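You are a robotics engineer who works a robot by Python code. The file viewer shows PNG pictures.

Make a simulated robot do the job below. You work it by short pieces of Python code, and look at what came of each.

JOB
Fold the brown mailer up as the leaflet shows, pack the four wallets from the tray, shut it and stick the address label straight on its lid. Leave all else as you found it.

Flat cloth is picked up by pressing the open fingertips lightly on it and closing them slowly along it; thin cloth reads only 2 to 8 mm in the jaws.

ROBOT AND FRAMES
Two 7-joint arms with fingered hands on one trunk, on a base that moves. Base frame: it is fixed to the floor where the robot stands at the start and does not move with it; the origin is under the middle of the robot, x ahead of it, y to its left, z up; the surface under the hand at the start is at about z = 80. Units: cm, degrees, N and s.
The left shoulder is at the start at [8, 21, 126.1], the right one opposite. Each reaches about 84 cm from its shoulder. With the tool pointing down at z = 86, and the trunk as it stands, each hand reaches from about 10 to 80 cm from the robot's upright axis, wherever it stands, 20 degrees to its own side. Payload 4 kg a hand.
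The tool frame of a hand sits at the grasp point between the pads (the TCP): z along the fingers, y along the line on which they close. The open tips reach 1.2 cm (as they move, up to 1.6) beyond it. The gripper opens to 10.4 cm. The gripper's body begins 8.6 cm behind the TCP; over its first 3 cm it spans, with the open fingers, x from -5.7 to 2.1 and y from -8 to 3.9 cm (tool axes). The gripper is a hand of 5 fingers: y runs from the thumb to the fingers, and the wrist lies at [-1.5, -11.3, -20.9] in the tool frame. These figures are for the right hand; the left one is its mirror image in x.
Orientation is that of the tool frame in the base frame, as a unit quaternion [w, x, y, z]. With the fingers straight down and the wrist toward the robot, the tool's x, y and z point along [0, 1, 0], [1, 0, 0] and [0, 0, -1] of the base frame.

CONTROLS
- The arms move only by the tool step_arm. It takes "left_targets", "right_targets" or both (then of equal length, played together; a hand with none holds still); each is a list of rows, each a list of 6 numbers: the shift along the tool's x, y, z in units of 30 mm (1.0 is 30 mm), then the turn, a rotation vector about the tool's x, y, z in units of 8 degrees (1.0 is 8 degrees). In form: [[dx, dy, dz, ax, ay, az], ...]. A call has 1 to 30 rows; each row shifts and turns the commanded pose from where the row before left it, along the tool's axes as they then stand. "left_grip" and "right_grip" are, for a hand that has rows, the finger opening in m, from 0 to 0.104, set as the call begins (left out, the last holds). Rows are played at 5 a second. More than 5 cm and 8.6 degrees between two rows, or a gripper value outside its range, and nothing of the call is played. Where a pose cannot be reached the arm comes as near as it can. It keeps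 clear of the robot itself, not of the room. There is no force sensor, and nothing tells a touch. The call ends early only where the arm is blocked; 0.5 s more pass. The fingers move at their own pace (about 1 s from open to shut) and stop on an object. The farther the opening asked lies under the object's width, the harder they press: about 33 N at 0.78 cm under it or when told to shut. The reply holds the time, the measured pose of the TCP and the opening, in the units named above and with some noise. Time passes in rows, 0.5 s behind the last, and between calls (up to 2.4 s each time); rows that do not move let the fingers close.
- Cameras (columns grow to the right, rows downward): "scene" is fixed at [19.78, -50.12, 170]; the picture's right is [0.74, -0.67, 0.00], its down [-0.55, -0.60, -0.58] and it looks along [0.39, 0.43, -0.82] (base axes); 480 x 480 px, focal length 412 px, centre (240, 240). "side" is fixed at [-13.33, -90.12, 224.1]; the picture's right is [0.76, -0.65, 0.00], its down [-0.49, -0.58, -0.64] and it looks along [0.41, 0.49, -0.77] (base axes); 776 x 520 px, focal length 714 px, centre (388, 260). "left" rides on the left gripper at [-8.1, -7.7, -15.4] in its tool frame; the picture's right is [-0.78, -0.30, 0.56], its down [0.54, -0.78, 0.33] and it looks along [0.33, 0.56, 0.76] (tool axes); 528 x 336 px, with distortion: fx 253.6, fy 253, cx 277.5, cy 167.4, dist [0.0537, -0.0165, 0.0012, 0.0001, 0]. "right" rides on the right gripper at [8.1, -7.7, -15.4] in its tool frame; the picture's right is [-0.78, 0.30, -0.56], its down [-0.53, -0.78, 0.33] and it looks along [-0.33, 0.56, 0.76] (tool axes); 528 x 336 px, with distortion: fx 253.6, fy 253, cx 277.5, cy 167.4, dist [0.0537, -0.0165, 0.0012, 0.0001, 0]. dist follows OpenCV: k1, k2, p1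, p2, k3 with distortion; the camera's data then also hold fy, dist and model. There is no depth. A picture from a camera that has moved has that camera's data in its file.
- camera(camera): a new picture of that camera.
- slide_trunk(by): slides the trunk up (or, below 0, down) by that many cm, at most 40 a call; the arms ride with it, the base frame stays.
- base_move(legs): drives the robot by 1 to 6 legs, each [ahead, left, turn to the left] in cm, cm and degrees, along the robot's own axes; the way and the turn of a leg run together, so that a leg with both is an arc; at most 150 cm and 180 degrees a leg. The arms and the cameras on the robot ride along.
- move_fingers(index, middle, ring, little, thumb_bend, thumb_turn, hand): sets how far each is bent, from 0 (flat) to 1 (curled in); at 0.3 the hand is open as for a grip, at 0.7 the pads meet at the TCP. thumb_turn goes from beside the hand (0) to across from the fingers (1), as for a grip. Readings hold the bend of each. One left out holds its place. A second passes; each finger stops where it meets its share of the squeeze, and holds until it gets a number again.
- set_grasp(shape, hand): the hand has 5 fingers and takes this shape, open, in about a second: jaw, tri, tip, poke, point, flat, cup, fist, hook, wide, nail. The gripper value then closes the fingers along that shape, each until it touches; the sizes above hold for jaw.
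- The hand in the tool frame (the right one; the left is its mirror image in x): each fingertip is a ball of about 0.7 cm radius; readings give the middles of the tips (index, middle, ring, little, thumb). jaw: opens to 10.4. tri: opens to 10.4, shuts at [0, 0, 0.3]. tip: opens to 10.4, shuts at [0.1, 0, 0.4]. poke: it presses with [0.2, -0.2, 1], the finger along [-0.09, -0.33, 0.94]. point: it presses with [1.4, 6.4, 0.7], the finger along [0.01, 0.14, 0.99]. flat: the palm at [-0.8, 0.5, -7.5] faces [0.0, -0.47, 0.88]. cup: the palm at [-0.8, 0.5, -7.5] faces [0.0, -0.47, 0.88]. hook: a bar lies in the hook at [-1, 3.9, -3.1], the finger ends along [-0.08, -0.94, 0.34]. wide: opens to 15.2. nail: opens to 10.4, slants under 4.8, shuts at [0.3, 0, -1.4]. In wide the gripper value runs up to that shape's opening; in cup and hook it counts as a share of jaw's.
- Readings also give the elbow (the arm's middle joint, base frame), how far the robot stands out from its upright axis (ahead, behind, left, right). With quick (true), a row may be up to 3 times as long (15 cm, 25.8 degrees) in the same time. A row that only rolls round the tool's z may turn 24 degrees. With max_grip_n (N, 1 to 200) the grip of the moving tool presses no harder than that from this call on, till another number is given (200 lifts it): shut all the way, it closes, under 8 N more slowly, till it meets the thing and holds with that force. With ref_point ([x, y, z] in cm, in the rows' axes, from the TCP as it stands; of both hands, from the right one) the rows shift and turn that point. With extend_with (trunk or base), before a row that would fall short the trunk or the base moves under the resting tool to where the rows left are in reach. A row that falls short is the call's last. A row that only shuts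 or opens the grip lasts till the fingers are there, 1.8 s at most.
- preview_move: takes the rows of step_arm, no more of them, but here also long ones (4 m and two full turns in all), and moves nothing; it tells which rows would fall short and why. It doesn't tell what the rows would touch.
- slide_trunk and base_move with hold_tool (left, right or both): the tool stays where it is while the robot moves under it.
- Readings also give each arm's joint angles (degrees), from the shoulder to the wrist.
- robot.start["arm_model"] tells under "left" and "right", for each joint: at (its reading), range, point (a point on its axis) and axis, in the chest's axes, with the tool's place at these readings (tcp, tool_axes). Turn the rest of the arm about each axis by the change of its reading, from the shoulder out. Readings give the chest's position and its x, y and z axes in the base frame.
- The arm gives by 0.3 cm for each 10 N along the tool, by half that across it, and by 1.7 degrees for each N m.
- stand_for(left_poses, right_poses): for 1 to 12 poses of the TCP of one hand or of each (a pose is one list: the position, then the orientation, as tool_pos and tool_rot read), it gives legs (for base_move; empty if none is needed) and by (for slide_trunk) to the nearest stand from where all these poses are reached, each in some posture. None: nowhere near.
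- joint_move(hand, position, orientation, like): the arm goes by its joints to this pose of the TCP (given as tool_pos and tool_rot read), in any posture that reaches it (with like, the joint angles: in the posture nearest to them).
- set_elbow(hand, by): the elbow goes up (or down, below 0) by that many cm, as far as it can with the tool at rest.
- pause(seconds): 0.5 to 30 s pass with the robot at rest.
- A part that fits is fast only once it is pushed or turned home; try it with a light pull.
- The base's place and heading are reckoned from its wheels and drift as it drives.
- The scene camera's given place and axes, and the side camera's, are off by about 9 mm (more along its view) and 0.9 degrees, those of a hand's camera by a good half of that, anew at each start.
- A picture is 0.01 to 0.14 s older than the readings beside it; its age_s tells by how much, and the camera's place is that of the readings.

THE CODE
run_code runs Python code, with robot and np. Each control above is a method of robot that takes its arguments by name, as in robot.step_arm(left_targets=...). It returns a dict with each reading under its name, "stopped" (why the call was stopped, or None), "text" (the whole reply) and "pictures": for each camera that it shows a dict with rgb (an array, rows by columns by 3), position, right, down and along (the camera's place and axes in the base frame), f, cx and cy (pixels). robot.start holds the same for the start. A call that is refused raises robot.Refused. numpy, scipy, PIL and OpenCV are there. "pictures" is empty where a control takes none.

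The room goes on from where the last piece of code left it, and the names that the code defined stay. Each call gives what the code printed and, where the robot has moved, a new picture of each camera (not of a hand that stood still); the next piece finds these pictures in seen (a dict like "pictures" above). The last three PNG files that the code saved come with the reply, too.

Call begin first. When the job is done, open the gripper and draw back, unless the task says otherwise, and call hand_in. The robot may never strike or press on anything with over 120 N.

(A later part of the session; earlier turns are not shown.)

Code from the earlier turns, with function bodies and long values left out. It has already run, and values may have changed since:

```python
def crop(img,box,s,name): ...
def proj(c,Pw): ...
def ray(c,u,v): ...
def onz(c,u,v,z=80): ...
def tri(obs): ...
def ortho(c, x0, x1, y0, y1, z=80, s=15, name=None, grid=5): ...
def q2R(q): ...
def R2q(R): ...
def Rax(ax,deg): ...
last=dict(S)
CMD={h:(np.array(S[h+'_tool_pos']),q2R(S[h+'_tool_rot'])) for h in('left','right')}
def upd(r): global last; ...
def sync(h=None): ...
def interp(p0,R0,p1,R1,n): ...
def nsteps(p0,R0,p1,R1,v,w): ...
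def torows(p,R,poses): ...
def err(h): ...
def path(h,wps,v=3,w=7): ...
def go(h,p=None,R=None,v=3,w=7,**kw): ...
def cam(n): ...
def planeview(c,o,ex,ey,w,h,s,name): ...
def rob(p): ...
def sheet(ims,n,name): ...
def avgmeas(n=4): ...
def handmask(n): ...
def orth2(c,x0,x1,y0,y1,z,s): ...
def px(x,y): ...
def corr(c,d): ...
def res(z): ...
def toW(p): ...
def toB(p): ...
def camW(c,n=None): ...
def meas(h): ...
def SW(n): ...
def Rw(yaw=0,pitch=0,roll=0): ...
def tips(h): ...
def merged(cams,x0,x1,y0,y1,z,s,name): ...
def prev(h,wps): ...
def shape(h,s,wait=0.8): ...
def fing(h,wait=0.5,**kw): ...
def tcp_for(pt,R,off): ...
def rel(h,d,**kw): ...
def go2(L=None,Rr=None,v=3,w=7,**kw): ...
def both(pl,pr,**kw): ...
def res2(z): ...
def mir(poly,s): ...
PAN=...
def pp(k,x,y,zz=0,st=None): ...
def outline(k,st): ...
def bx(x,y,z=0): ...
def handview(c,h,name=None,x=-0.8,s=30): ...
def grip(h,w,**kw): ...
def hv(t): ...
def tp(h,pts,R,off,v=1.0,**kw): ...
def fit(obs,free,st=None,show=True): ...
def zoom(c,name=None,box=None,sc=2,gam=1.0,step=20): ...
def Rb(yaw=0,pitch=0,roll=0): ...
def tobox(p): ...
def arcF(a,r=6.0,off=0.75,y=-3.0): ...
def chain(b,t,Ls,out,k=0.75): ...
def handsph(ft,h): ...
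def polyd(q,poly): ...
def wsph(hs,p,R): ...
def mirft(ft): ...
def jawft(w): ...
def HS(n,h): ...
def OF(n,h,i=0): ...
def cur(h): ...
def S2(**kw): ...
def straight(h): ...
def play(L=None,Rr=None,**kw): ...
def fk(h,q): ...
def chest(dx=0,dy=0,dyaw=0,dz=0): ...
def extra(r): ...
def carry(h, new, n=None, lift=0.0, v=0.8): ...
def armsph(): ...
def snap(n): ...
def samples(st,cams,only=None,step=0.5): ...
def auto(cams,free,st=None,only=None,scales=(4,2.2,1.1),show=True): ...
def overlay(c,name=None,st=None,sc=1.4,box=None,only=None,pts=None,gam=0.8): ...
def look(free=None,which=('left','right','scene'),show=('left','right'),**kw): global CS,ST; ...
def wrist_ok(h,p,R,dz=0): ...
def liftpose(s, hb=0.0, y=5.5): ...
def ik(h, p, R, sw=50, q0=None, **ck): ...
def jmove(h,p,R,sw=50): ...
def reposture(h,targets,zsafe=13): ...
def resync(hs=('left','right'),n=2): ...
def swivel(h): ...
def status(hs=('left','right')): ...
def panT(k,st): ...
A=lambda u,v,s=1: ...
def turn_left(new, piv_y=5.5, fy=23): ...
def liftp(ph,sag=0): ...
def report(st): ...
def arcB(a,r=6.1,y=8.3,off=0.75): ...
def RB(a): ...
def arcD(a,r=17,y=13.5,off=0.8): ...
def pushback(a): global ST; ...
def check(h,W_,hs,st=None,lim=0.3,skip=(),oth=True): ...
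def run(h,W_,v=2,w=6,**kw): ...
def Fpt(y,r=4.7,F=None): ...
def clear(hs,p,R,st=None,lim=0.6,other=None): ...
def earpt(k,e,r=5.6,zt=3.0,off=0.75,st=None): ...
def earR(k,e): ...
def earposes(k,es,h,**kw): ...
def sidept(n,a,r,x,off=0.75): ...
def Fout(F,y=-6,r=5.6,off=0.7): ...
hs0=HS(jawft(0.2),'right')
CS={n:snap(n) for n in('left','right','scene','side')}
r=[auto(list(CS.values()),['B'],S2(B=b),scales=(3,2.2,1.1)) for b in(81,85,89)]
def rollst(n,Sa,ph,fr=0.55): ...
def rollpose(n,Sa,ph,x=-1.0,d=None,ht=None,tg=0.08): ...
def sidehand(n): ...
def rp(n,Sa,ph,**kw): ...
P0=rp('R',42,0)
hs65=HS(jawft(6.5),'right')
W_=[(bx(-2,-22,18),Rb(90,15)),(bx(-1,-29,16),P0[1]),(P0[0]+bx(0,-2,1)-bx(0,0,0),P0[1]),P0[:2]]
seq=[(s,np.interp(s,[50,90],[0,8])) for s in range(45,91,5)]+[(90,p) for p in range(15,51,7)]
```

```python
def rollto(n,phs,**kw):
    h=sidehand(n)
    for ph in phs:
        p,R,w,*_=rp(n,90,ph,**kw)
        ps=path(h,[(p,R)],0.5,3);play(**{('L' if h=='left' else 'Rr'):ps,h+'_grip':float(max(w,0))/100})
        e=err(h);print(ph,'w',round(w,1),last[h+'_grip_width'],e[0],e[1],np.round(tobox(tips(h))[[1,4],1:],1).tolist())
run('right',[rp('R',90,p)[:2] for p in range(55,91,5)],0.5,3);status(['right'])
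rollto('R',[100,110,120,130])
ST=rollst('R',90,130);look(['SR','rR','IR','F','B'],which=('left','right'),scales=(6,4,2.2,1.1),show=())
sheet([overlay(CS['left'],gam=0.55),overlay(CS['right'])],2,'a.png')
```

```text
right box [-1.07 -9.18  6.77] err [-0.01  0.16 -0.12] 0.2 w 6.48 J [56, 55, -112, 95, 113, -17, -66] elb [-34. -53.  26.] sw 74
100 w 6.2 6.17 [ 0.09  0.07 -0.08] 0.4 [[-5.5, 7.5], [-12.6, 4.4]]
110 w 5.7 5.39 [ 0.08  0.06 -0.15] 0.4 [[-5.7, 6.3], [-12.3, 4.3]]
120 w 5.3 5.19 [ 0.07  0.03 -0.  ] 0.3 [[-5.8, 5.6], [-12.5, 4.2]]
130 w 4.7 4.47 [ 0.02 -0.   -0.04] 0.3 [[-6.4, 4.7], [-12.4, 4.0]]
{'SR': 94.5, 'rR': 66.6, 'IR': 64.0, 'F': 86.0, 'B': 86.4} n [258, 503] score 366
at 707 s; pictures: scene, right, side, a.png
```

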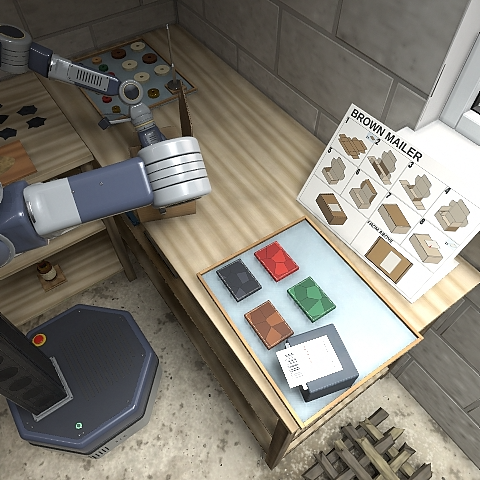

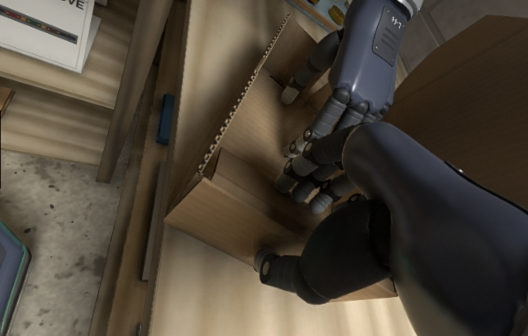

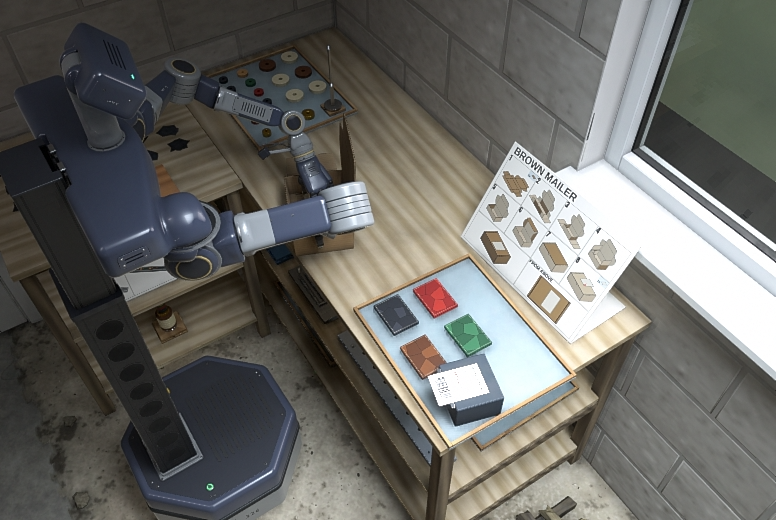

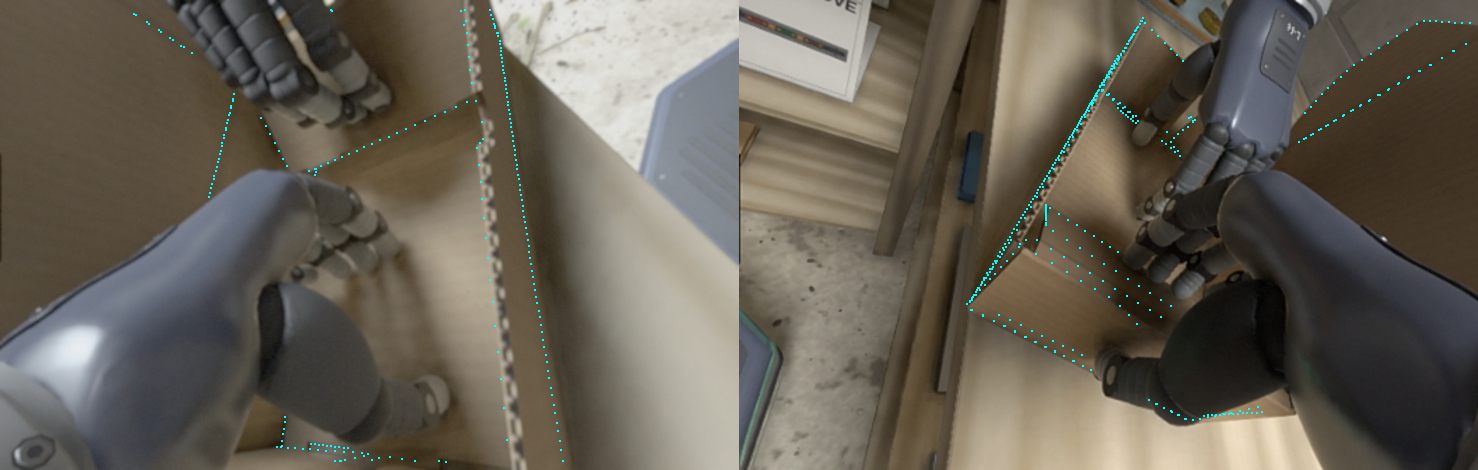

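```python
import inspect
names=[k for k,v in globals().items() if inspect.isfunction(v)]
print(names)
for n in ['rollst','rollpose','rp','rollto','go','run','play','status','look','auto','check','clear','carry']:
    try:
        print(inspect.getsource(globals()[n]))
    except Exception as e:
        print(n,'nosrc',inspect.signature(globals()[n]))
print(ST)
status('LR') if False else None
```

```text
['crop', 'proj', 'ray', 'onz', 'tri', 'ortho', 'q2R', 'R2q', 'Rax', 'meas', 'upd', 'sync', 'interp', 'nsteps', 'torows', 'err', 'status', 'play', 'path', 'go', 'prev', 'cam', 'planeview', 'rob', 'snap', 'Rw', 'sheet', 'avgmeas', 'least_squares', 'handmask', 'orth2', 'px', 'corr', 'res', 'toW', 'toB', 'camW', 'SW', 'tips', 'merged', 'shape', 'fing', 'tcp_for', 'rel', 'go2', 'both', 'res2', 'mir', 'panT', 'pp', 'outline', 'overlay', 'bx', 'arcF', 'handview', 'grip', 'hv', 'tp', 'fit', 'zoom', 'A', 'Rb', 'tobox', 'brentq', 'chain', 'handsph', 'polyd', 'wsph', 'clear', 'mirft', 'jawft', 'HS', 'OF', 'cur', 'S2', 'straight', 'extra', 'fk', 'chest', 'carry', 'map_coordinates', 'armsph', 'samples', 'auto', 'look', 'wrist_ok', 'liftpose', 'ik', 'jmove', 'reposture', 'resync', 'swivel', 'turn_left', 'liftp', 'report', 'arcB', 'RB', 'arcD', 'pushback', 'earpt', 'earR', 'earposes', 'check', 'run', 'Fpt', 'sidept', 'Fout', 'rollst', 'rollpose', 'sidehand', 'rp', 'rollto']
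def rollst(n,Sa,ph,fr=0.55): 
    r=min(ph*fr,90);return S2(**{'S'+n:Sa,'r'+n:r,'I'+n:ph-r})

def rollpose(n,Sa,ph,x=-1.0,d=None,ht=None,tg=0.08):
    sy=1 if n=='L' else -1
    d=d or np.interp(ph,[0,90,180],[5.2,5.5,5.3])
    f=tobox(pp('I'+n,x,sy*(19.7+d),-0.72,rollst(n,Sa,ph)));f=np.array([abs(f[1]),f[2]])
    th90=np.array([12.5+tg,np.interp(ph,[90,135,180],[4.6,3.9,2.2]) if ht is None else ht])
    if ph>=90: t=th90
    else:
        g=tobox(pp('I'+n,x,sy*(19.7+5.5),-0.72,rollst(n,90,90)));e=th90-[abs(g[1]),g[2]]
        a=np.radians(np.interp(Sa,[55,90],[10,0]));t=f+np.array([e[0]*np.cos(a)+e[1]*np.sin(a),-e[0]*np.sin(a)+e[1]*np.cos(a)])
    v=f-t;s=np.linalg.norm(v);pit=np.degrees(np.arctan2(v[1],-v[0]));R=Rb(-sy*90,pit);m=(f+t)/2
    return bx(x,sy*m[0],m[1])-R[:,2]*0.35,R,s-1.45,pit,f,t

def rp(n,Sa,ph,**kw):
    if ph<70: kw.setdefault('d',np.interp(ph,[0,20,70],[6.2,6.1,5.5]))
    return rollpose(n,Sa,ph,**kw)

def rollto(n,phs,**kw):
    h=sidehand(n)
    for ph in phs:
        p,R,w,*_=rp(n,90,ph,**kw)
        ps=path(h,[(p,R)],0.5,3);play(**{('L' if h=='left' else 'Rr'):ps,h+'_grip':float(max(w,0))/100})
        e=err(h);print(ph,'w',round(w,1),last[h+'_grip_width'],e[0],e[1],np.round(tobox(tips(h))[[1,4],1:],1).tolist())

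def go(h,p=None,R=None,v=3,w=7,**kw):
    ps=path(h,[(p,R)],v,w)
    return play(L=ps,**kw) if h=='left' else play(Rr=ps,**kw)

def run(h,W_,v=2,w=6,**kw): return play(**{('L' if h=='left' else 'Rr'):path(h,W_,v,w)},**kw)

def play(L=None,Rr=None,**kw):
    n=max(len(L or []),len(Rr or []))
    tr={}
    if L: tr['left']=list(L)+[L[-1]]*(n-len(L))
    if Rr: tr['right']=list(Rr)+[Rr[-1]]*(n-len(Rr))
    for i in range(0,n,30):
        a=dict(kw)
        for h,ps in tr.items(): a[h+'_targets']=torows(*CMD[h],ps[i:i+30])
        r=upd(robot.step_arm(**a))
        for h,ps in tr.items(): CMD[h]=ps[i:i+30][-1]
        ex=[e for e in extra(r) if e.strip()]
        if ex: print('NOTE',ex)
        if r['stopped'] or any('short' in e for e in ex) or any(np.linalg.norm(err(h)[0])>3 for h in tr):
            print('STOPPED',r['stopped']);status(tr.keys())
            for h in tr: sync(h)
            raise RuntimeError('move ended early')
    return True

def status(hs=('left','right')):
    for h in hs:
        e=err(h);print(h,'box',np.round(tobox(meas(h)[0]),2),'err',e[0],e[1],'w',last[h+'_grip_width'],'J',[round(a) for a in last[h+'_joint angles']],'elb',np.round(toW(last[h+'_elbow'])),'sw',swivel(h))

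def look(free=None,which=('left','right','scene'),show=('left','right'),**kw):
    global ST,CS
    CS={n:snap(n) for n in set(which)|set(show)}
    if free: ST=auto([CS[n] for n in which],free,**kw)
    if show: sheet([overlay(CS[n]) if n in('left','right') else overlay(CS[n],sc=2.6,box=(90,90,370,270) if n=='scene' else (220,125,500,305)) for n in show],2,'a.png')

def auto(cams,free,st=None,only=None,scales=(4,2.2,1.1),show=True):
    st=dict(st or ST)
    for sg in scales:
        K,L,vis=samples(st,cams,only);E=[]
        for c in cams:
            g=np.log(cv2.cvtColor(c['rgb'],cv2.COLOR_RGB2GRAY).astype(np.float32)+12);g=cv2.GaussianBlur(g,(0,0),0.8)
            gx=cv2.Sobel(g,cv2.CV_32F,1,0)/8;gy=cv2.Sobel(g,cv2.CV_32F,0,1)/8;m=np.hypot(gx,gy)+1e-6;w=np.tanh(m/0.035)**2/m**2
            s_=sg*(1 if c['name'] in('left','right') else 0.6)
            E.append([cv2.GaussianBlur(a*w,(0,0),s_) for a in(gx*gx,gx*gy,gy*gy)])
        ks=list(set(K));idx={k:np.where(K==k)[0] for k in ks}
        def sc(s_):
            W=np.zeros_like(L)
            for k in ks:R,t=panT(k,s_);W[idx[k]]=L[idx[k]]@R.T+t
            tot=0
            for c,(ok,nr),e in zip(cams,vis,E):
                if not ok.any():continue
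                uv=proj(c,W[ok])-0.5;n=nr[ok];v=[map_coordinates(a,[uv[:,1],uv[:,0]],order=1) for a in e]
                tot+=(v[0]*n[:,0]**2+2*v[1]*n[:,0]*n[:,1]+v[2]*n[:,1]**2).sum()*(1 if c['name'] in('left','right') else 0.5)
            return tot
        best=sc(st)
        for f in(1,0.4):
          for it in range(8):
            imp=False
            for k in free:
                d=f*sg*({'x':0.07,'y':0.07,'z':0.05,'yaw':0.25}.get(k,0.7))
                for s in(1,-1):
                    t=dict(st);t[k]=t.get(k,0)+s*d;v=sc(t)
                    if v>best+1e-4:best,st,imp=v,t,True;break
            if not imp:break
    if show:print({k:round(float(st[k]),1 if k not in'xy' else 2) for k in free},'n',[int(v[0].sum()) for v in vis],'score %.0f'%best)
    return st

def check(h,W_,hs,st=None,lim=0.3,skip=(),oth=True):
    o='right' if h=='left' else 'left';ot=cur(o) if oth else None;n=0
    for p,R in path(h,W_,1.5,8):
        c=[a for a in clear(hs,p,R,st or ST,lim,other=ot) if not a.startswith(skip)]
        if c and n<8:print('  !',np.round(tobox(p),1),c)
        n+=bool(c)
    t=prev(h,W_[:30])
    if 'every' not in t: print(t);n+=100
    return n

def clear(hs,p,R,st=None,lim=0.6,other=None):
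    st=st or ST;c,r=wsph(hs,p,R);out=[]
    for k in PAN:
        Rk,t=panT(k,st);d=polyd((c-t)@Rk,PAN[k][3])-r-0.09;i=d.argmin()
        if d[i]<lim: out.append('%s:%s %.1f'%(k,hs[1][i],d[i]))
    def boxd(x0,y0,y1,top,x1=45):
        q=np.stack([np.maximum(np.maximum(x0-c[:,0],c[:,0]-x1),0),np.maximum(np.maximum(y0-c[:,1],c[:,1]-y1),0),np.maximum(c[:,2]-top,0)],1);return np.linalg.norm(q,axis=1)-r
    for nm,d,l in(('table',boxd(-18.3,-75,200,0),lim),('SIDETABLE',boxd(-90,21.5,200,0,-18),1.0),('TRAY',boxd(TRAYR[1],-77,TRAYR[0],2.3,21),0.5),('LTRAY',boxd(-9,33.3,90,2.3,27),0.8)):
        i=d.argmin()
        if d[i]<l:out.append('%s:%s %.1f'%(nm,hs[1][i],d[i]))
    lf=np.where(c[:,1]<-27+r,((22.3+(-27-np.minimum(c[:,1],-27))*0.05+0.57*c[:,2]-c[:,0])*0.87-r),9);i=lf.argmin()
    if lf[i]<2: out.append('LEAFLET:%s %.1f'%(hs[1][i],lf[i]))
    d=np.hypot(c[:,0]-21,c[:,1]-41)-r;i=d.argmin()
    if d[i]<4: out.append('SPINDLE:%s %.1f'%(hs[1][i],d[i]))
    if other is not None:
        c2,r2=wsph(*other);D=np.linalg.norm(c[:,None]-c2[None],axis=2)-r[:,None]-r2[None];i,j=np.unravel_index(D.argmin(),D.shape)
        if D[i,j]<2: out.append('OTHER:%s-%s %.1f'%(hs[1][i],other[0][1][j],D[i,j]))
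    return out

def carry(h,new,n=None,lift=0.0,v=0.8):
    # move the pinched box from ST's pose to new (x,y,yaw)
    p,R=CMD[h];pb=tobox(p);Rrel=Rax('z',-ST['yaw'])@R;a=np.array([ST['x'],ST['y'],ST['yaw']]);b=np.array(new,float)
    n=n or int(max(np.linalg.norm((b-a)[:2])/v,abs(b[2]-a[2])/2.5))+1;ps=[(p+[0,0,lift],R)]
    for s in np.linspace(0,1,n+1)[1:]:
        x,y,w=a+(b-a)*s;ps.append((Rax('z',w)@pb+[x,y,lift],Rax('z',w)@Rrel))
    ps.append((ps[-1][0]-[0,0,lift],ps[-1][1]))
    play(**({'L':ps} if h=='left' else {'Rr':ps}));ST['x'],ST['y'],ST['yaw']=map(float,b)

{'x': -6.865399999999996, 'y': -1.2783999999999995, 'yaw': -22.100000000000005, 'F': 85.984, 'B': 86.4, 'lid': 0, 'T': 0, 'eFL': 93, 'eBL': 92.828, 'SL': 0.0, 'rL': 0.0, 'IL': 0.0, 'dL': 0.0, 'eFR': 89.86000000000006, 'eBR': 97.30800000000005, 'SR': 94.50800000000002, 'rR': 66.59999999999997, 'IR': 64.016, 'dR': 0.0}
at 707 s; pictures: none, as the robot has not moved
```

```python
print(PAN)
status()
look()
```

```text
{'bot': (None, None, None, [(-7.65, -11.7), (7.65, -11.7), (7.65, 11.7), (-7.65, 11.7)]), 'F': ('bot', (-7.65, 0), (0, 1, 0), [(-7.65, -11.45), (-14.95, -11.45), (-14.95, -1.05), (-14.2, -0.75), (-13.9, 0), (-14.2, 0.75), (-14.95, 1.05), (-14.95, 11.45), (-7.65, 11.45)]), 'B': ('bot', (7.65, 0), (0, -1, 0), [(7.65, -11.45), (15, -11.45), (15, 11.45), (7.65, 11.45)]), 'lid': ('B', (15, 0), (0, -1, 0), [(15, -10.7), (29.95, -10.7), (29.95, 10.7), (15, 10.7)]), 'T': ('lid', (29.95, 0), (0, -1, 0), [(29.95, -10.25), (35.3, -10.25), (36.4, -9.6), (36.8, -8.5), (36.8, 8.5), (36.4, 9.6), (35.3, 10.25), (29.95, 10.25)]), 'eFL': ('F', (0, 11.45), (1, 0, 0), [(-7.9, 11.45), (-7.9, 18.3), (-8.3, 18.75), (-13.2, 18.75), (-14.4, 16.2), (-14.7, 11.45)]), 'eBL': ('B', (0, 11.45), (1, 0, 0), [(7.9, 11.45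), (7.9, 18.3), (8.3, 18.75), (13.2, 18.75), (14.5, 16.2), (14.75, 11.45)]), 'SL': ('bot', (0, 11.7), (1, 0, 0), [(-7.7, 11.7), (-7.7, 19.05), (7.7, 19.05), (7.7, 11.7)]), 'rL': ('SL', (0, 19.05), (1, 0, 0), [(-7.4, 19.05), (-7.4, 19.7), (7.4, 19.7), (7.4, 19.05)]), 'IL': ('rL', (0, 19.7), (1, 0, 0), [(-7.35, 19.7), (-7.1, 26.9), (7.1, 26.9), (7.35, 19.7)]), 'dL': ('lid', (0, 10.7), (1, 0, 0), [(15.2, 10.7), (15.7, 12.4), (17.3, 14.3), (19.5, 16), (21.8, 17.05), (26.9, 17.05), (29.3, 10.7)]), 'eFR': ('F', (0, -11.45), (-1, 0, 0), [(-7.9, -11.45), (-7.9, -18.3), (-8.3, -18.75), (-13.2, -18.75), (-14.4, -16.2), (-14.7, -11.45)]), 'eBR': ('B', (0, -11.45), (-1, 0, 0), [(7.9, -11.45), (7.9, -18.3), (8.3, -18.75), (13.2, -18.75), (14.5, -16.2), (14.75, -11.45)]), 'SR': ('bot', (0, -11.7), (-1, 0, 0), [(-7.7, -11.7), (-7.7, -19.05), (7.7, -19.05), (7.7, -11.7)]), 'rR': ('SR', (0, -19.05), (-1, 0, 0), [(-7.4, -19.05), (-7.4, -19.7), (7.4, -19.7), (7.4, -19.05)]), 'IR': ('rR', (0, -19.7), (-1, 0, 0), [(-7.35, -19.7), (-7.1, -26.9), (7.1, -26.9), (7.35, -19.7)]), 'dR': ('lid', (0, -10.7), (-1, 0, 0), [(15.2, -10.7), (15.7, -12.4), (17.3, -14.3), (19.5, -16), (21.8, -17.05), (26.9, -17.05), (29.3, -10.7)])}
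left box [-1.06  4.9   1.4 ] err [ 0.14 -0.18  1.1 ] 0.5 w 6.46 J [39, 74, -111, 66, 124, -52, -82] elb [-27.  31.  35.] sw 98
right box [-0.98 -9.57  4.66] err [ 0.02 -0.   -0.04] 0.3 w 4.47 J [20, 96, -140, 94, 126, 4, -30] elb [-19. -42.  47.] sw 132
at 707 s; pictures: a.png
```

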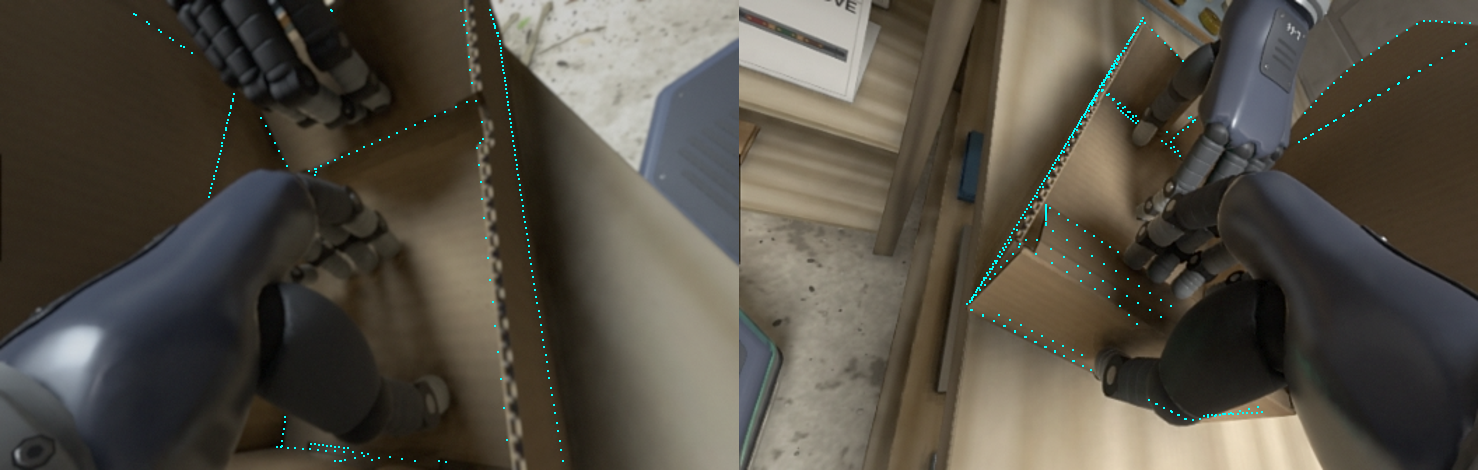

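```python
for ph in [130,140,150,160,170,180]:
    p,R,w,pit,f,t=rp('R',90,ph);print(ph,np.round(tobox(p),2),round(w,2),round(pit,1),np.round(f,2),np.round(t,2),clear(HS(jawft(max(w,0)),'right'),p,R,rollst('R',90,ph),0.2,other=cur('left')))
print(prev('right',[rp('R',90,ph)[:2] for ph in [140,150,160,170,180]]))
```

```text
130 [-1.   -9.57  4.7 ] 4.7 6.9 [6.48 4.72] [12.58  3.98] ['SR:th3 0.1', 'IR:mid3 -0.1']
140 [-1.   -9.83  4.17] 4.08 2.2 [7.05 3.92] [12.58  3.71] ['SR:th3 0.0', 'IR:mid3 -0.1']
150 [ -1.   -10.16   3.64] 3.38 -1.1 [7.75 3.24] [12.58  3.33] ['SR:th3 0.0', 'rR:th2 0.2', 'IR:mid3 -0.1']
160 [ -1.   -10.54   3.17] 2.59 -3.8 [8.55 2.69] [12.58  2.96] ['SR:th3 0.0', 'rR:th2 0.1', 'IR:mid3 -0.1']
170 [ -1.   -10.97   2.8 ] 1.72 -4.6 [9.42 2.32] [12.58  2.58] ['SR:th3 0.0', 'rR:th2 0.1', 'IR:mid3 -0.1']
180 [ -1.   -11.45   2.52] 0.8 -1.5 [10.33  2.14] [12.58  2.2 ] ['eBR:ring3 -0.4', 'SR:th3 0.0', 'IR:mid3 -0.0']
every row is in reach
at 707 s; pictures: scene, side
```

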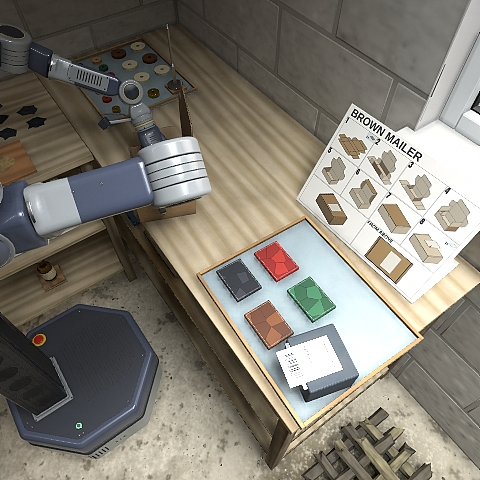

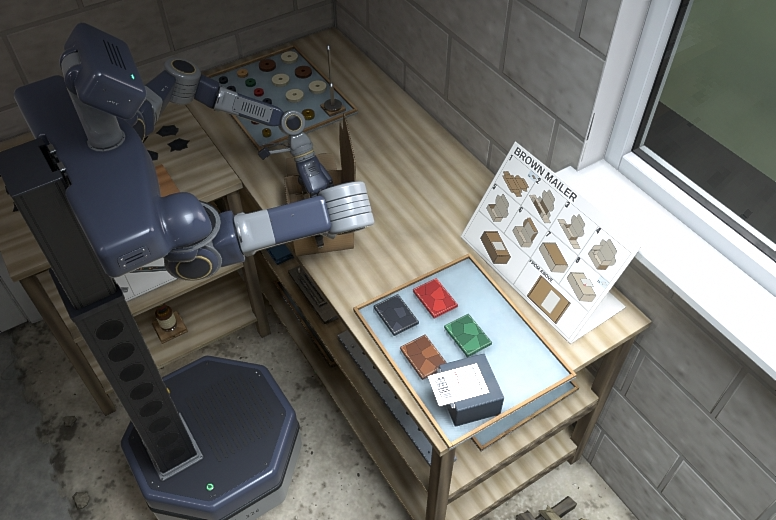

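```python
rollto('R',[140,150,160])
ST=rollst('R',90,160)
look(free=['SR','rR','IR'],show=('left','right'))
status()
```

```text
140 w 4.1 3.75 [-0.04 -0.04  0.03] 0.3 [[-7.1, 4.0], [-12.4, 3.8]]
150 w 3.4 3.23 [-0.05 -0.27 -0.01] 0.6 [[-8.3, 3.4], [-12.3, 3.6]]
160 w 2.6 2.57 [-0.02 -0.05  0.27] 0.5 [[-8.9, 3.1], [-12.3, 3.3]]
{'SR': 89.5, 'rR': 107.0, 'IR': 50.7} n [258, 382, 455] score 446
left box [-1.07  4.87  1.4 ] err [ 0.13 -0.2   1.1 ] 0.6 w 6.45 J [39, 74, -111, 66, 124, -52, -82] elb [-27.  31.  35.] sw 98
right box [ -1.   -10.6    3.44] err [-0.02 -0.05  0.27] 0.5 w 2.57 J [10, 101, -146, 91, 132, -2, -24] elb [-18. -37.  50.] sw 143
at 710 s; pictures: scene, right, side, a.png
```

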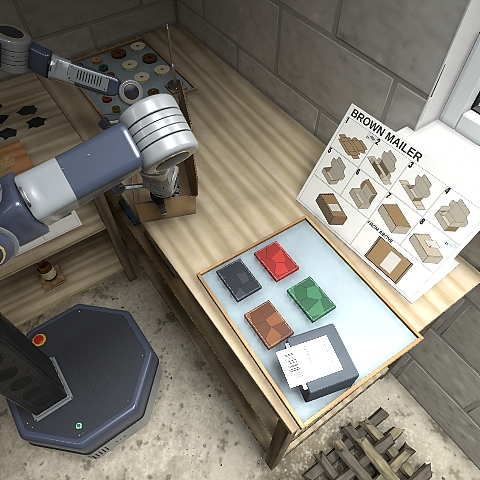

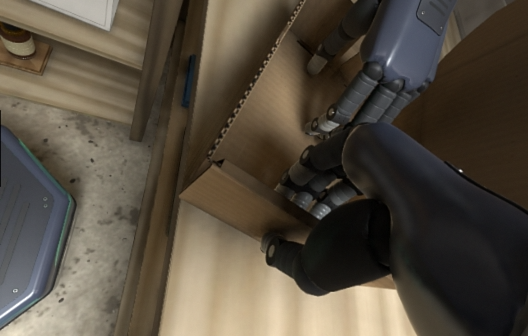

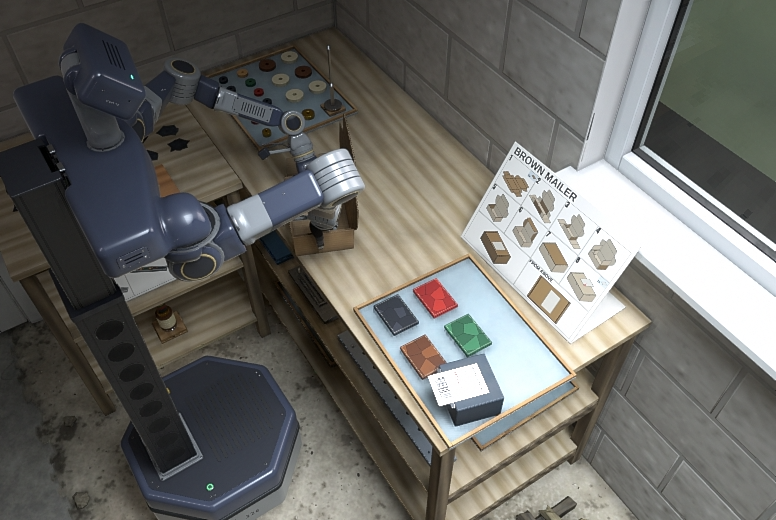

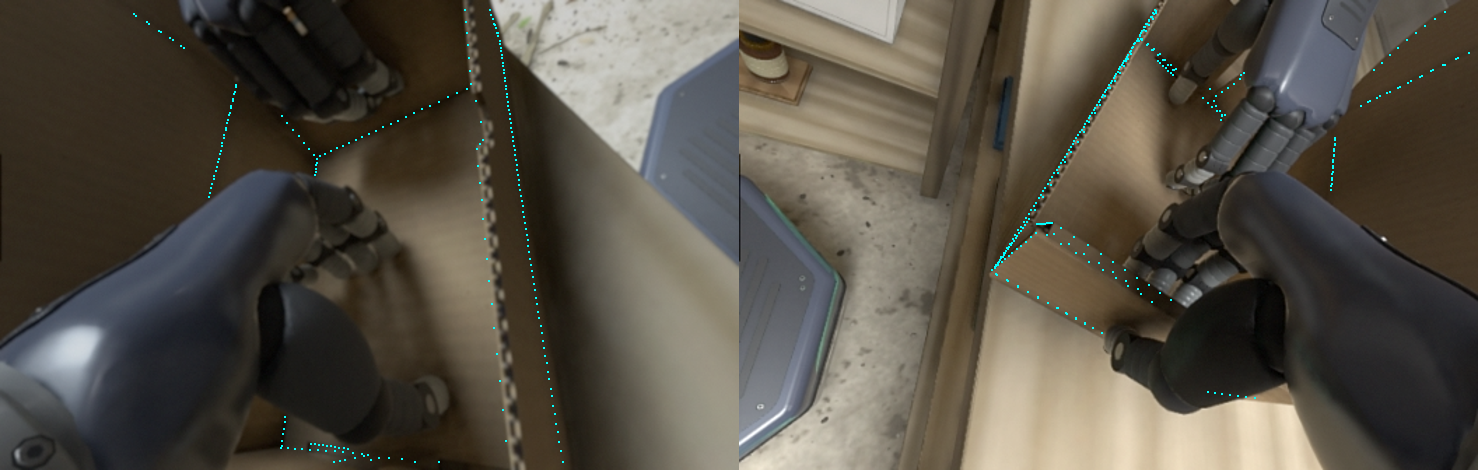

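```python
rollto('R',[167,174,180])
ST=rollst('R',90,180)
look(show=('left','right'))
status()
```

```text
167 w 2.0 2.51 [0.08 0.26 0.51] 0.7 [[-8.8, 3.0], [-12.1, 3.3]]
174 w 1.4 2.23 [0.18 0.28 0.74] 0.9 [[-9.2, 3.1], [-12.3, 3.4]]
180 w 0.8 1.96 [0.04 0.19 0.7 ] 0.6 [[-9.9, 3.1], [-12.3, 3.4]]
left box [-1.08  4.89  1.4 ] err [ 0.12 -0.18  1.1 ] 0.6 w 6.45 J [39, 73, -111, 66, 124, -52, -82] elb [-27.  31.  35.] sw 98
right box [ -1.04 -11.25   3.22] err [0.04 0.19 0.7 ] 0.6 w 1.96 J [13, 100, -146, 93, 118, 1, -14] elb [-19. -39.  50.] sw 141
at 712 s; pictures: scene, right, side, a.png
```

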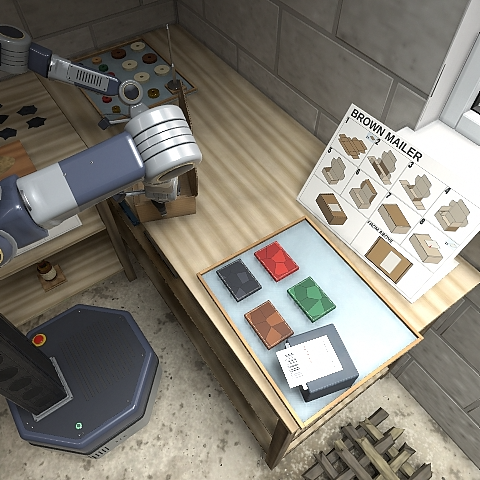

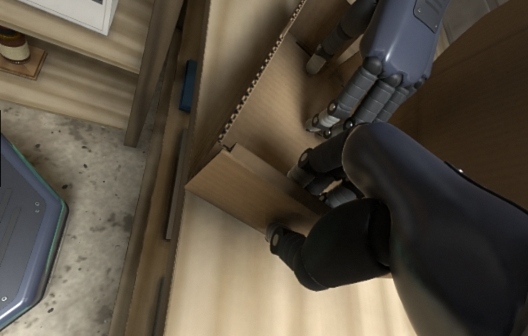

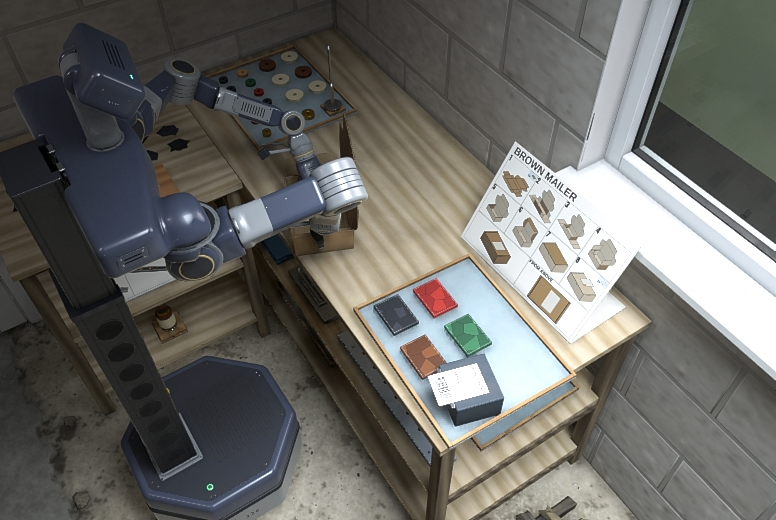

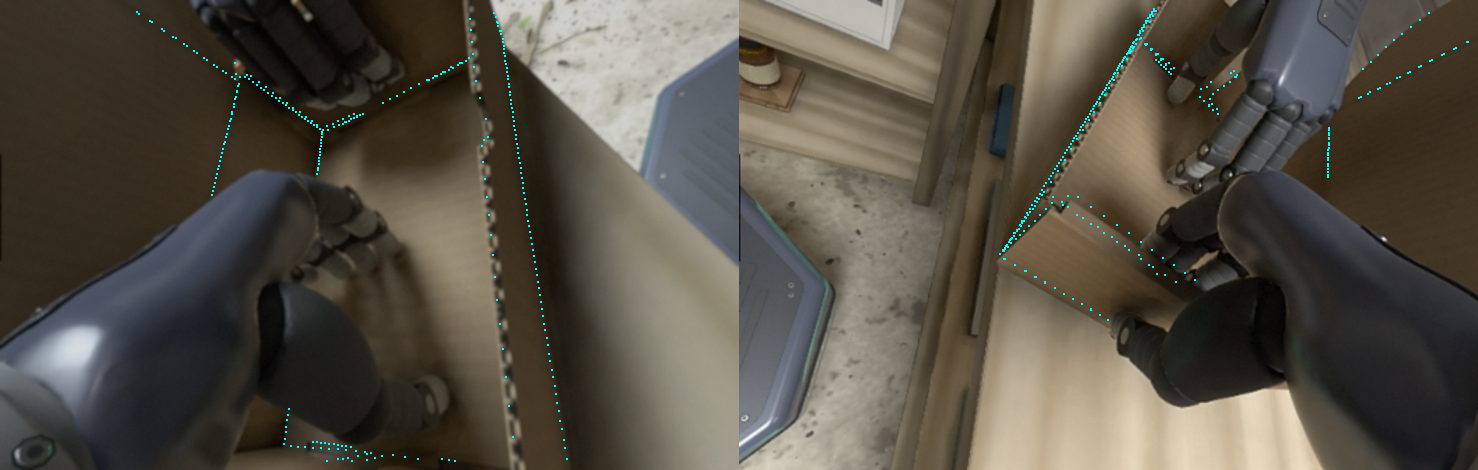

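```python
print(np.round(tobox(tips('right')),2)); print(last['right_fingertips']); print([k for k in last]); print(last['text'])
sheet([zoom(CS['right'],box=(170,100,370,300),sc=4,gam=0.7),zoom(CS['left'],box=(130,0,380,130),sc=4,gam=0.5)],2,'a.png')
```

```text
[[ -1.68  -9.96   3.02]
 [ -0.11  -9.87   3.11]
 [  1.72  -9.82   3.31]
 [  3.13  -9.61   4.32]
 [ -1.1  -12.27   3.36]]
[[0.63, 1.3, 0.17], [-0.94, 1.38, 0.08], [-2.77, 1.41, -0.12], [-4.18, 1.58, -1.14], [0.07, -1.02, -0.12]]
['stopped', 'text', 't', 'left_tool_pos', 'left_tool_rot', 'left_grip_width', 'left_shape', 'left_bend', 'left_fingertips', 'left_joint angles', 'left_elbow', 'right_tool_pos', 'right_tool_rot', 'right_grip_width', 'right_shape', 'right_bend', 'right_fingertips', 'right_joint angles', 'right_elbow', 'trunk travel left (down, up)', 'robot x, y, heading', 'stands out', 'chest position', 'chest axes', 'pictures', 'arm_model', "right joints allow a turn about the tool's z of", "left joints allow a turn about the tool's z of", 'taken', 'left hand out of reach, approached as far as the arm can', 'right hand out of reach, approached as far as the arm can']
taken
at 712 s; pictures: a.png
```

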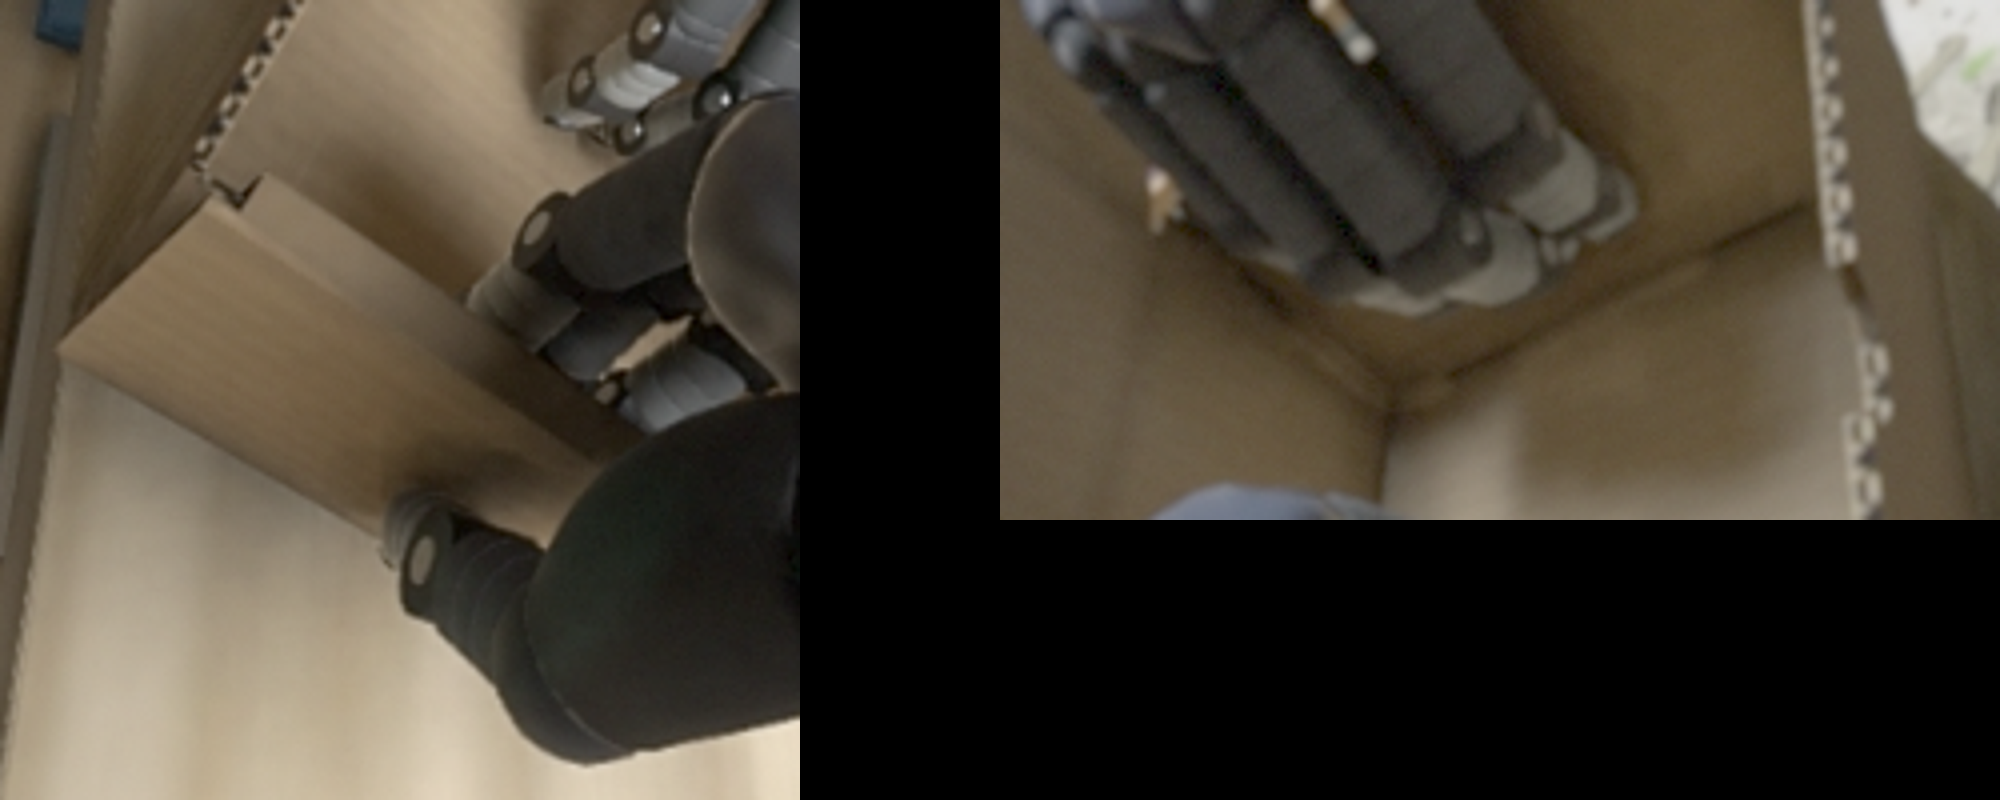

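```python
c0=CS['left']
p,R=CMD['right']
go('right',bx(-1,-11.25,3.2),Rb(90,0),v=0.5)
grip('right',3.2);upd(robot.pause(seconds=0.8))
print(np.round(tobox(tips('right')),2))
look(show=())
sheet([zoom(CS['right'],box=(170,100,370,300),sc=3.5,gam=0.7),zoom(CS['left'],box=(130,0,380,130),sc=3.5,gam=0.5),zoom(c0,box=(130,0,380,130),sc=3.5,gam=0.5)],2,'a.png')
status()
```

```text
[[ -1.72  -8.86   2.51]
 [  0.04  -8.86   2.63]
 [  1.74  -8.91   3.06]
 [  3.28  -8.51   4.2 ]
 [ -0.98 -13.59   2.68]]
left box [-1.06  4.91  1.4 ] err [ 0.14 -0.17  1.1 ] 0.3 w 6.46 J [39, 73, -111, 66, 124, -51, -82] elb [-27.  31.  35.] sw 98
right box [ -1.07 -11.14   2.99] err [-0.02  0.12 -0.21] 0.3 w 3.17 J [13, 99, -147, 93, 127, 3, -23] elb [-18. -38.  49.] sw 141
at 715 s; pictures: scene, right, side, a.png
```

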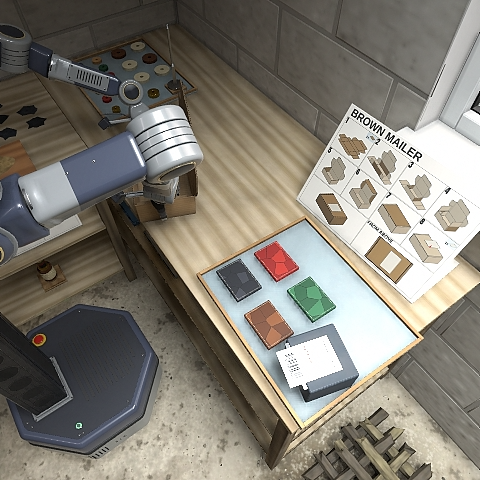

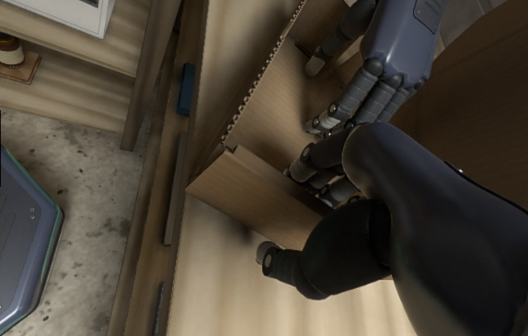

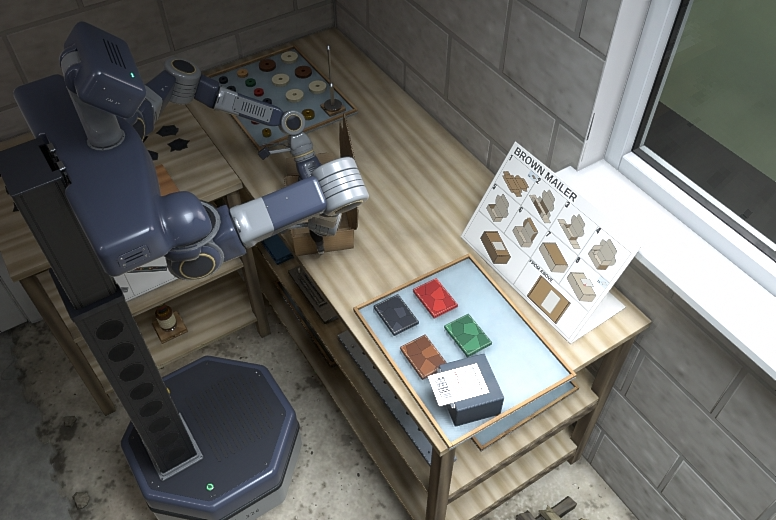

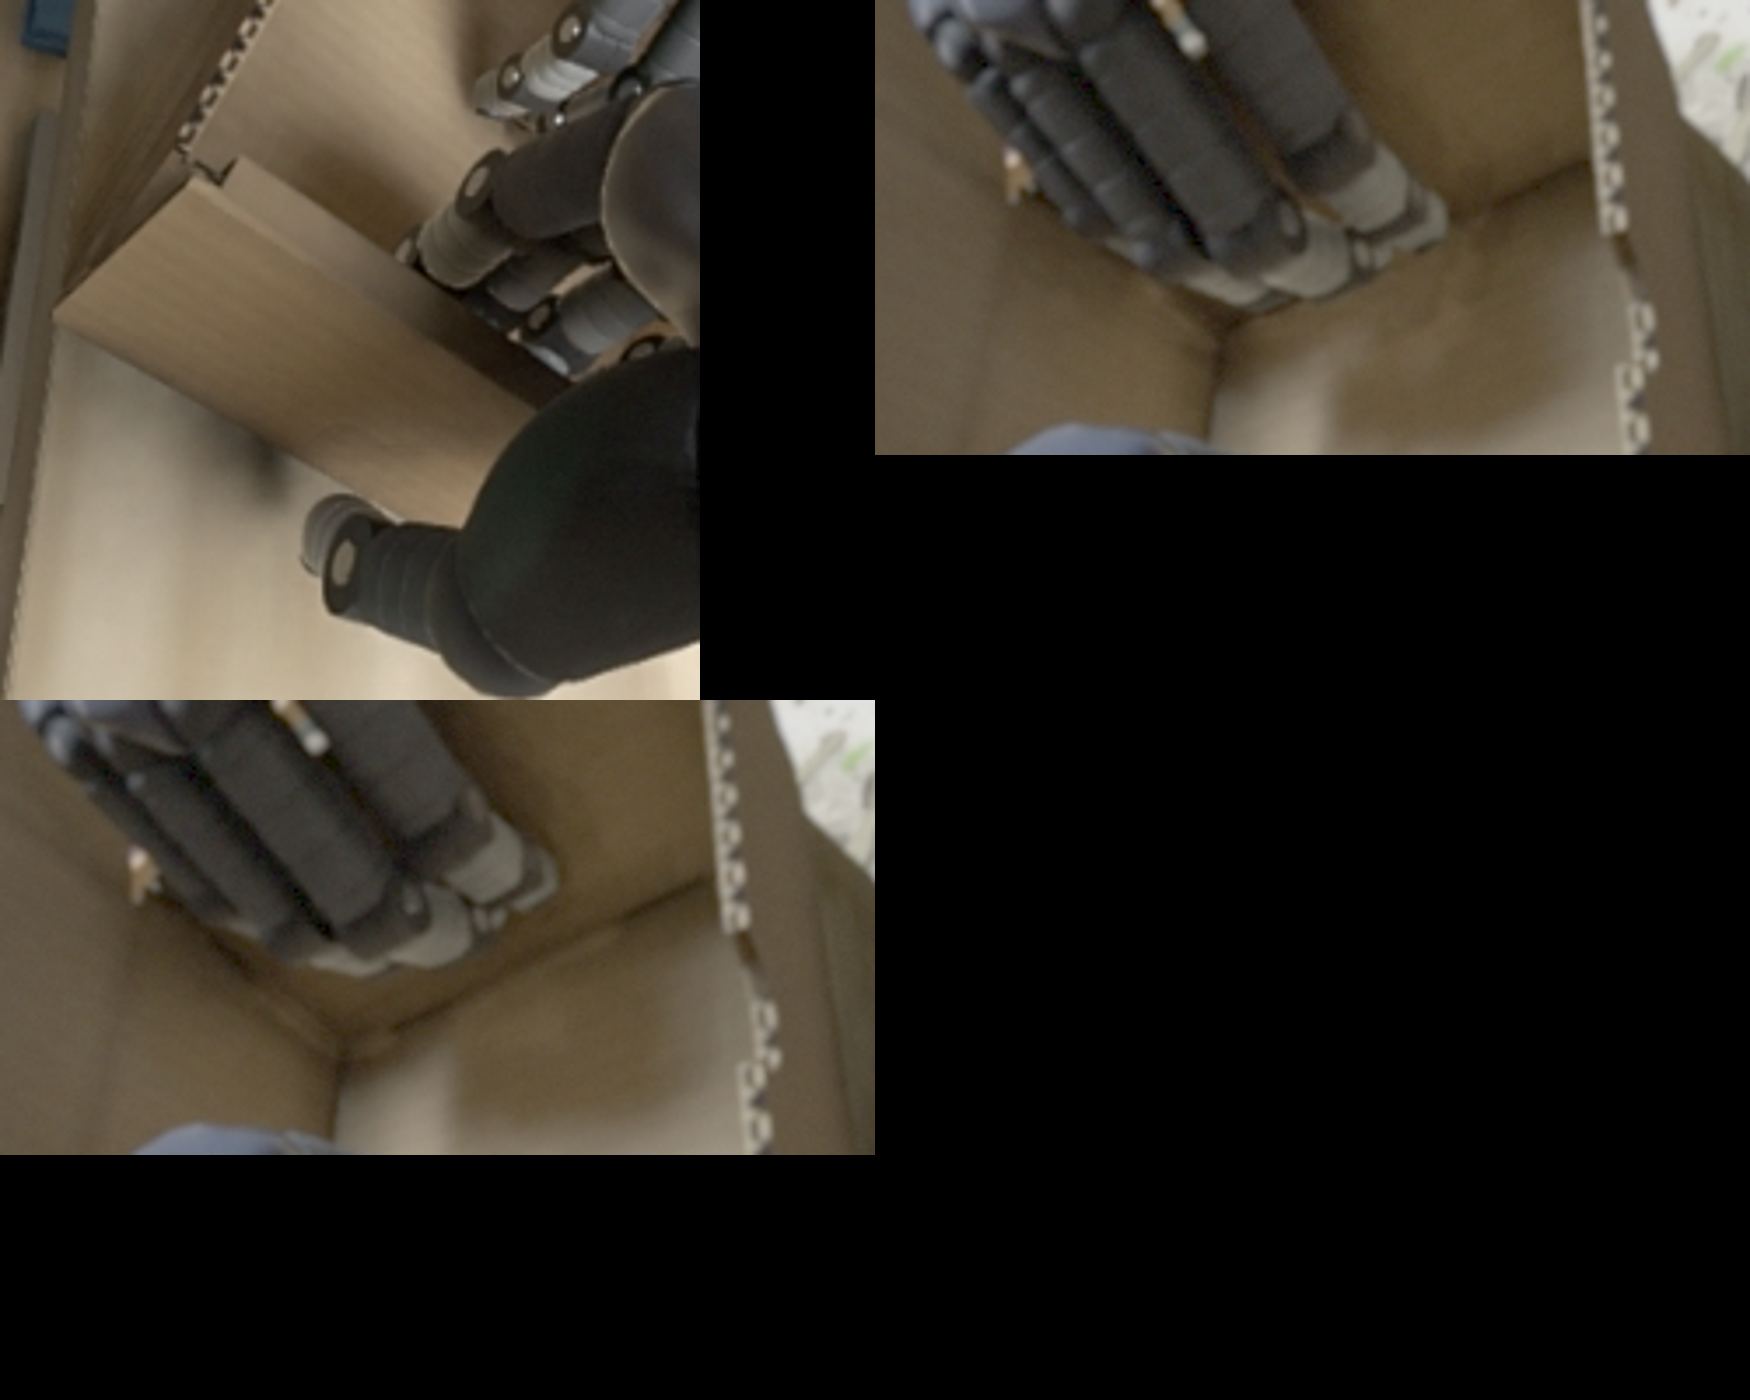

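```python
c1=CS['left']
go('right',bx(-1,-11.3,2.3),Rb(90,0),v=0.5)
grip('right',1.6);upd(robot.pause(seconds=0.5));print(np.round(tobox(tips('right')),2),last['right_grip_width'],err('right'))
grip('right',0.3);upd(robot.pause(seconds=1.0));print(np.round(tobox(tips('right')),2),last['right_grip_width'],err('right'))
c2=snap('left')
grip('right',3.5);upd(robot.pause(seconds=0.8))
go('right',bx(-1,-11.3,6.5),Rb(90,0),v=1)
look(show=())
sheet([zoom(c1,box=(130,0,380,130),sc=3.5,gam=0.5),zoom(c2,box=(130,0,380,130),sc=3.5,gam=0.5),zoom(CS['left'],box=(130,0,380,130),sc=3.5,gam=0.5),overlay(CS['left'],box=(130,0,380,130),sc=3.5,gam=0.5)],2,'a.png')
status()
```

```text
[[ -1.67 -10.01   1.71]
 [  0.03  -9.75   1.68]
 [  1.57 -10.04   2.06]
 [  3.18 -10.03   3.25]
 [ -1.1  -12.46   1.75]] 1.19 (array([-0.04,  0.19, -0.22]), 0.3)
[[ -1.74 -10.3    1.65]
 [ -0.09 -10.31   1.51]
 [  1.61 -10.29   1.95]
 [  3.01 -10.25   3.1 ]
 [ -1.16 -12.28   1.71]] 0.67 (array([-0.16,  0.06, -0.33]), 0.6)
left box [-1.06  4.91  1.4 ] err [ 0.15 -0.17  1.1 ] 0.3 w 6.46 J [39, 73, -111, 66, 124, -51, -82] elb [-27.  31.  35.] sw 98
right box [ -0.96 -11.31   6.46] err [ 0.04 -0.03 -0.04] 0.3 w 3.4 J [15, 105, -144, 97, 127, 0, -21] elb [-20. -39.  52.] sw 141
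at 724 s; pictures: scene, right, side, a.png
```

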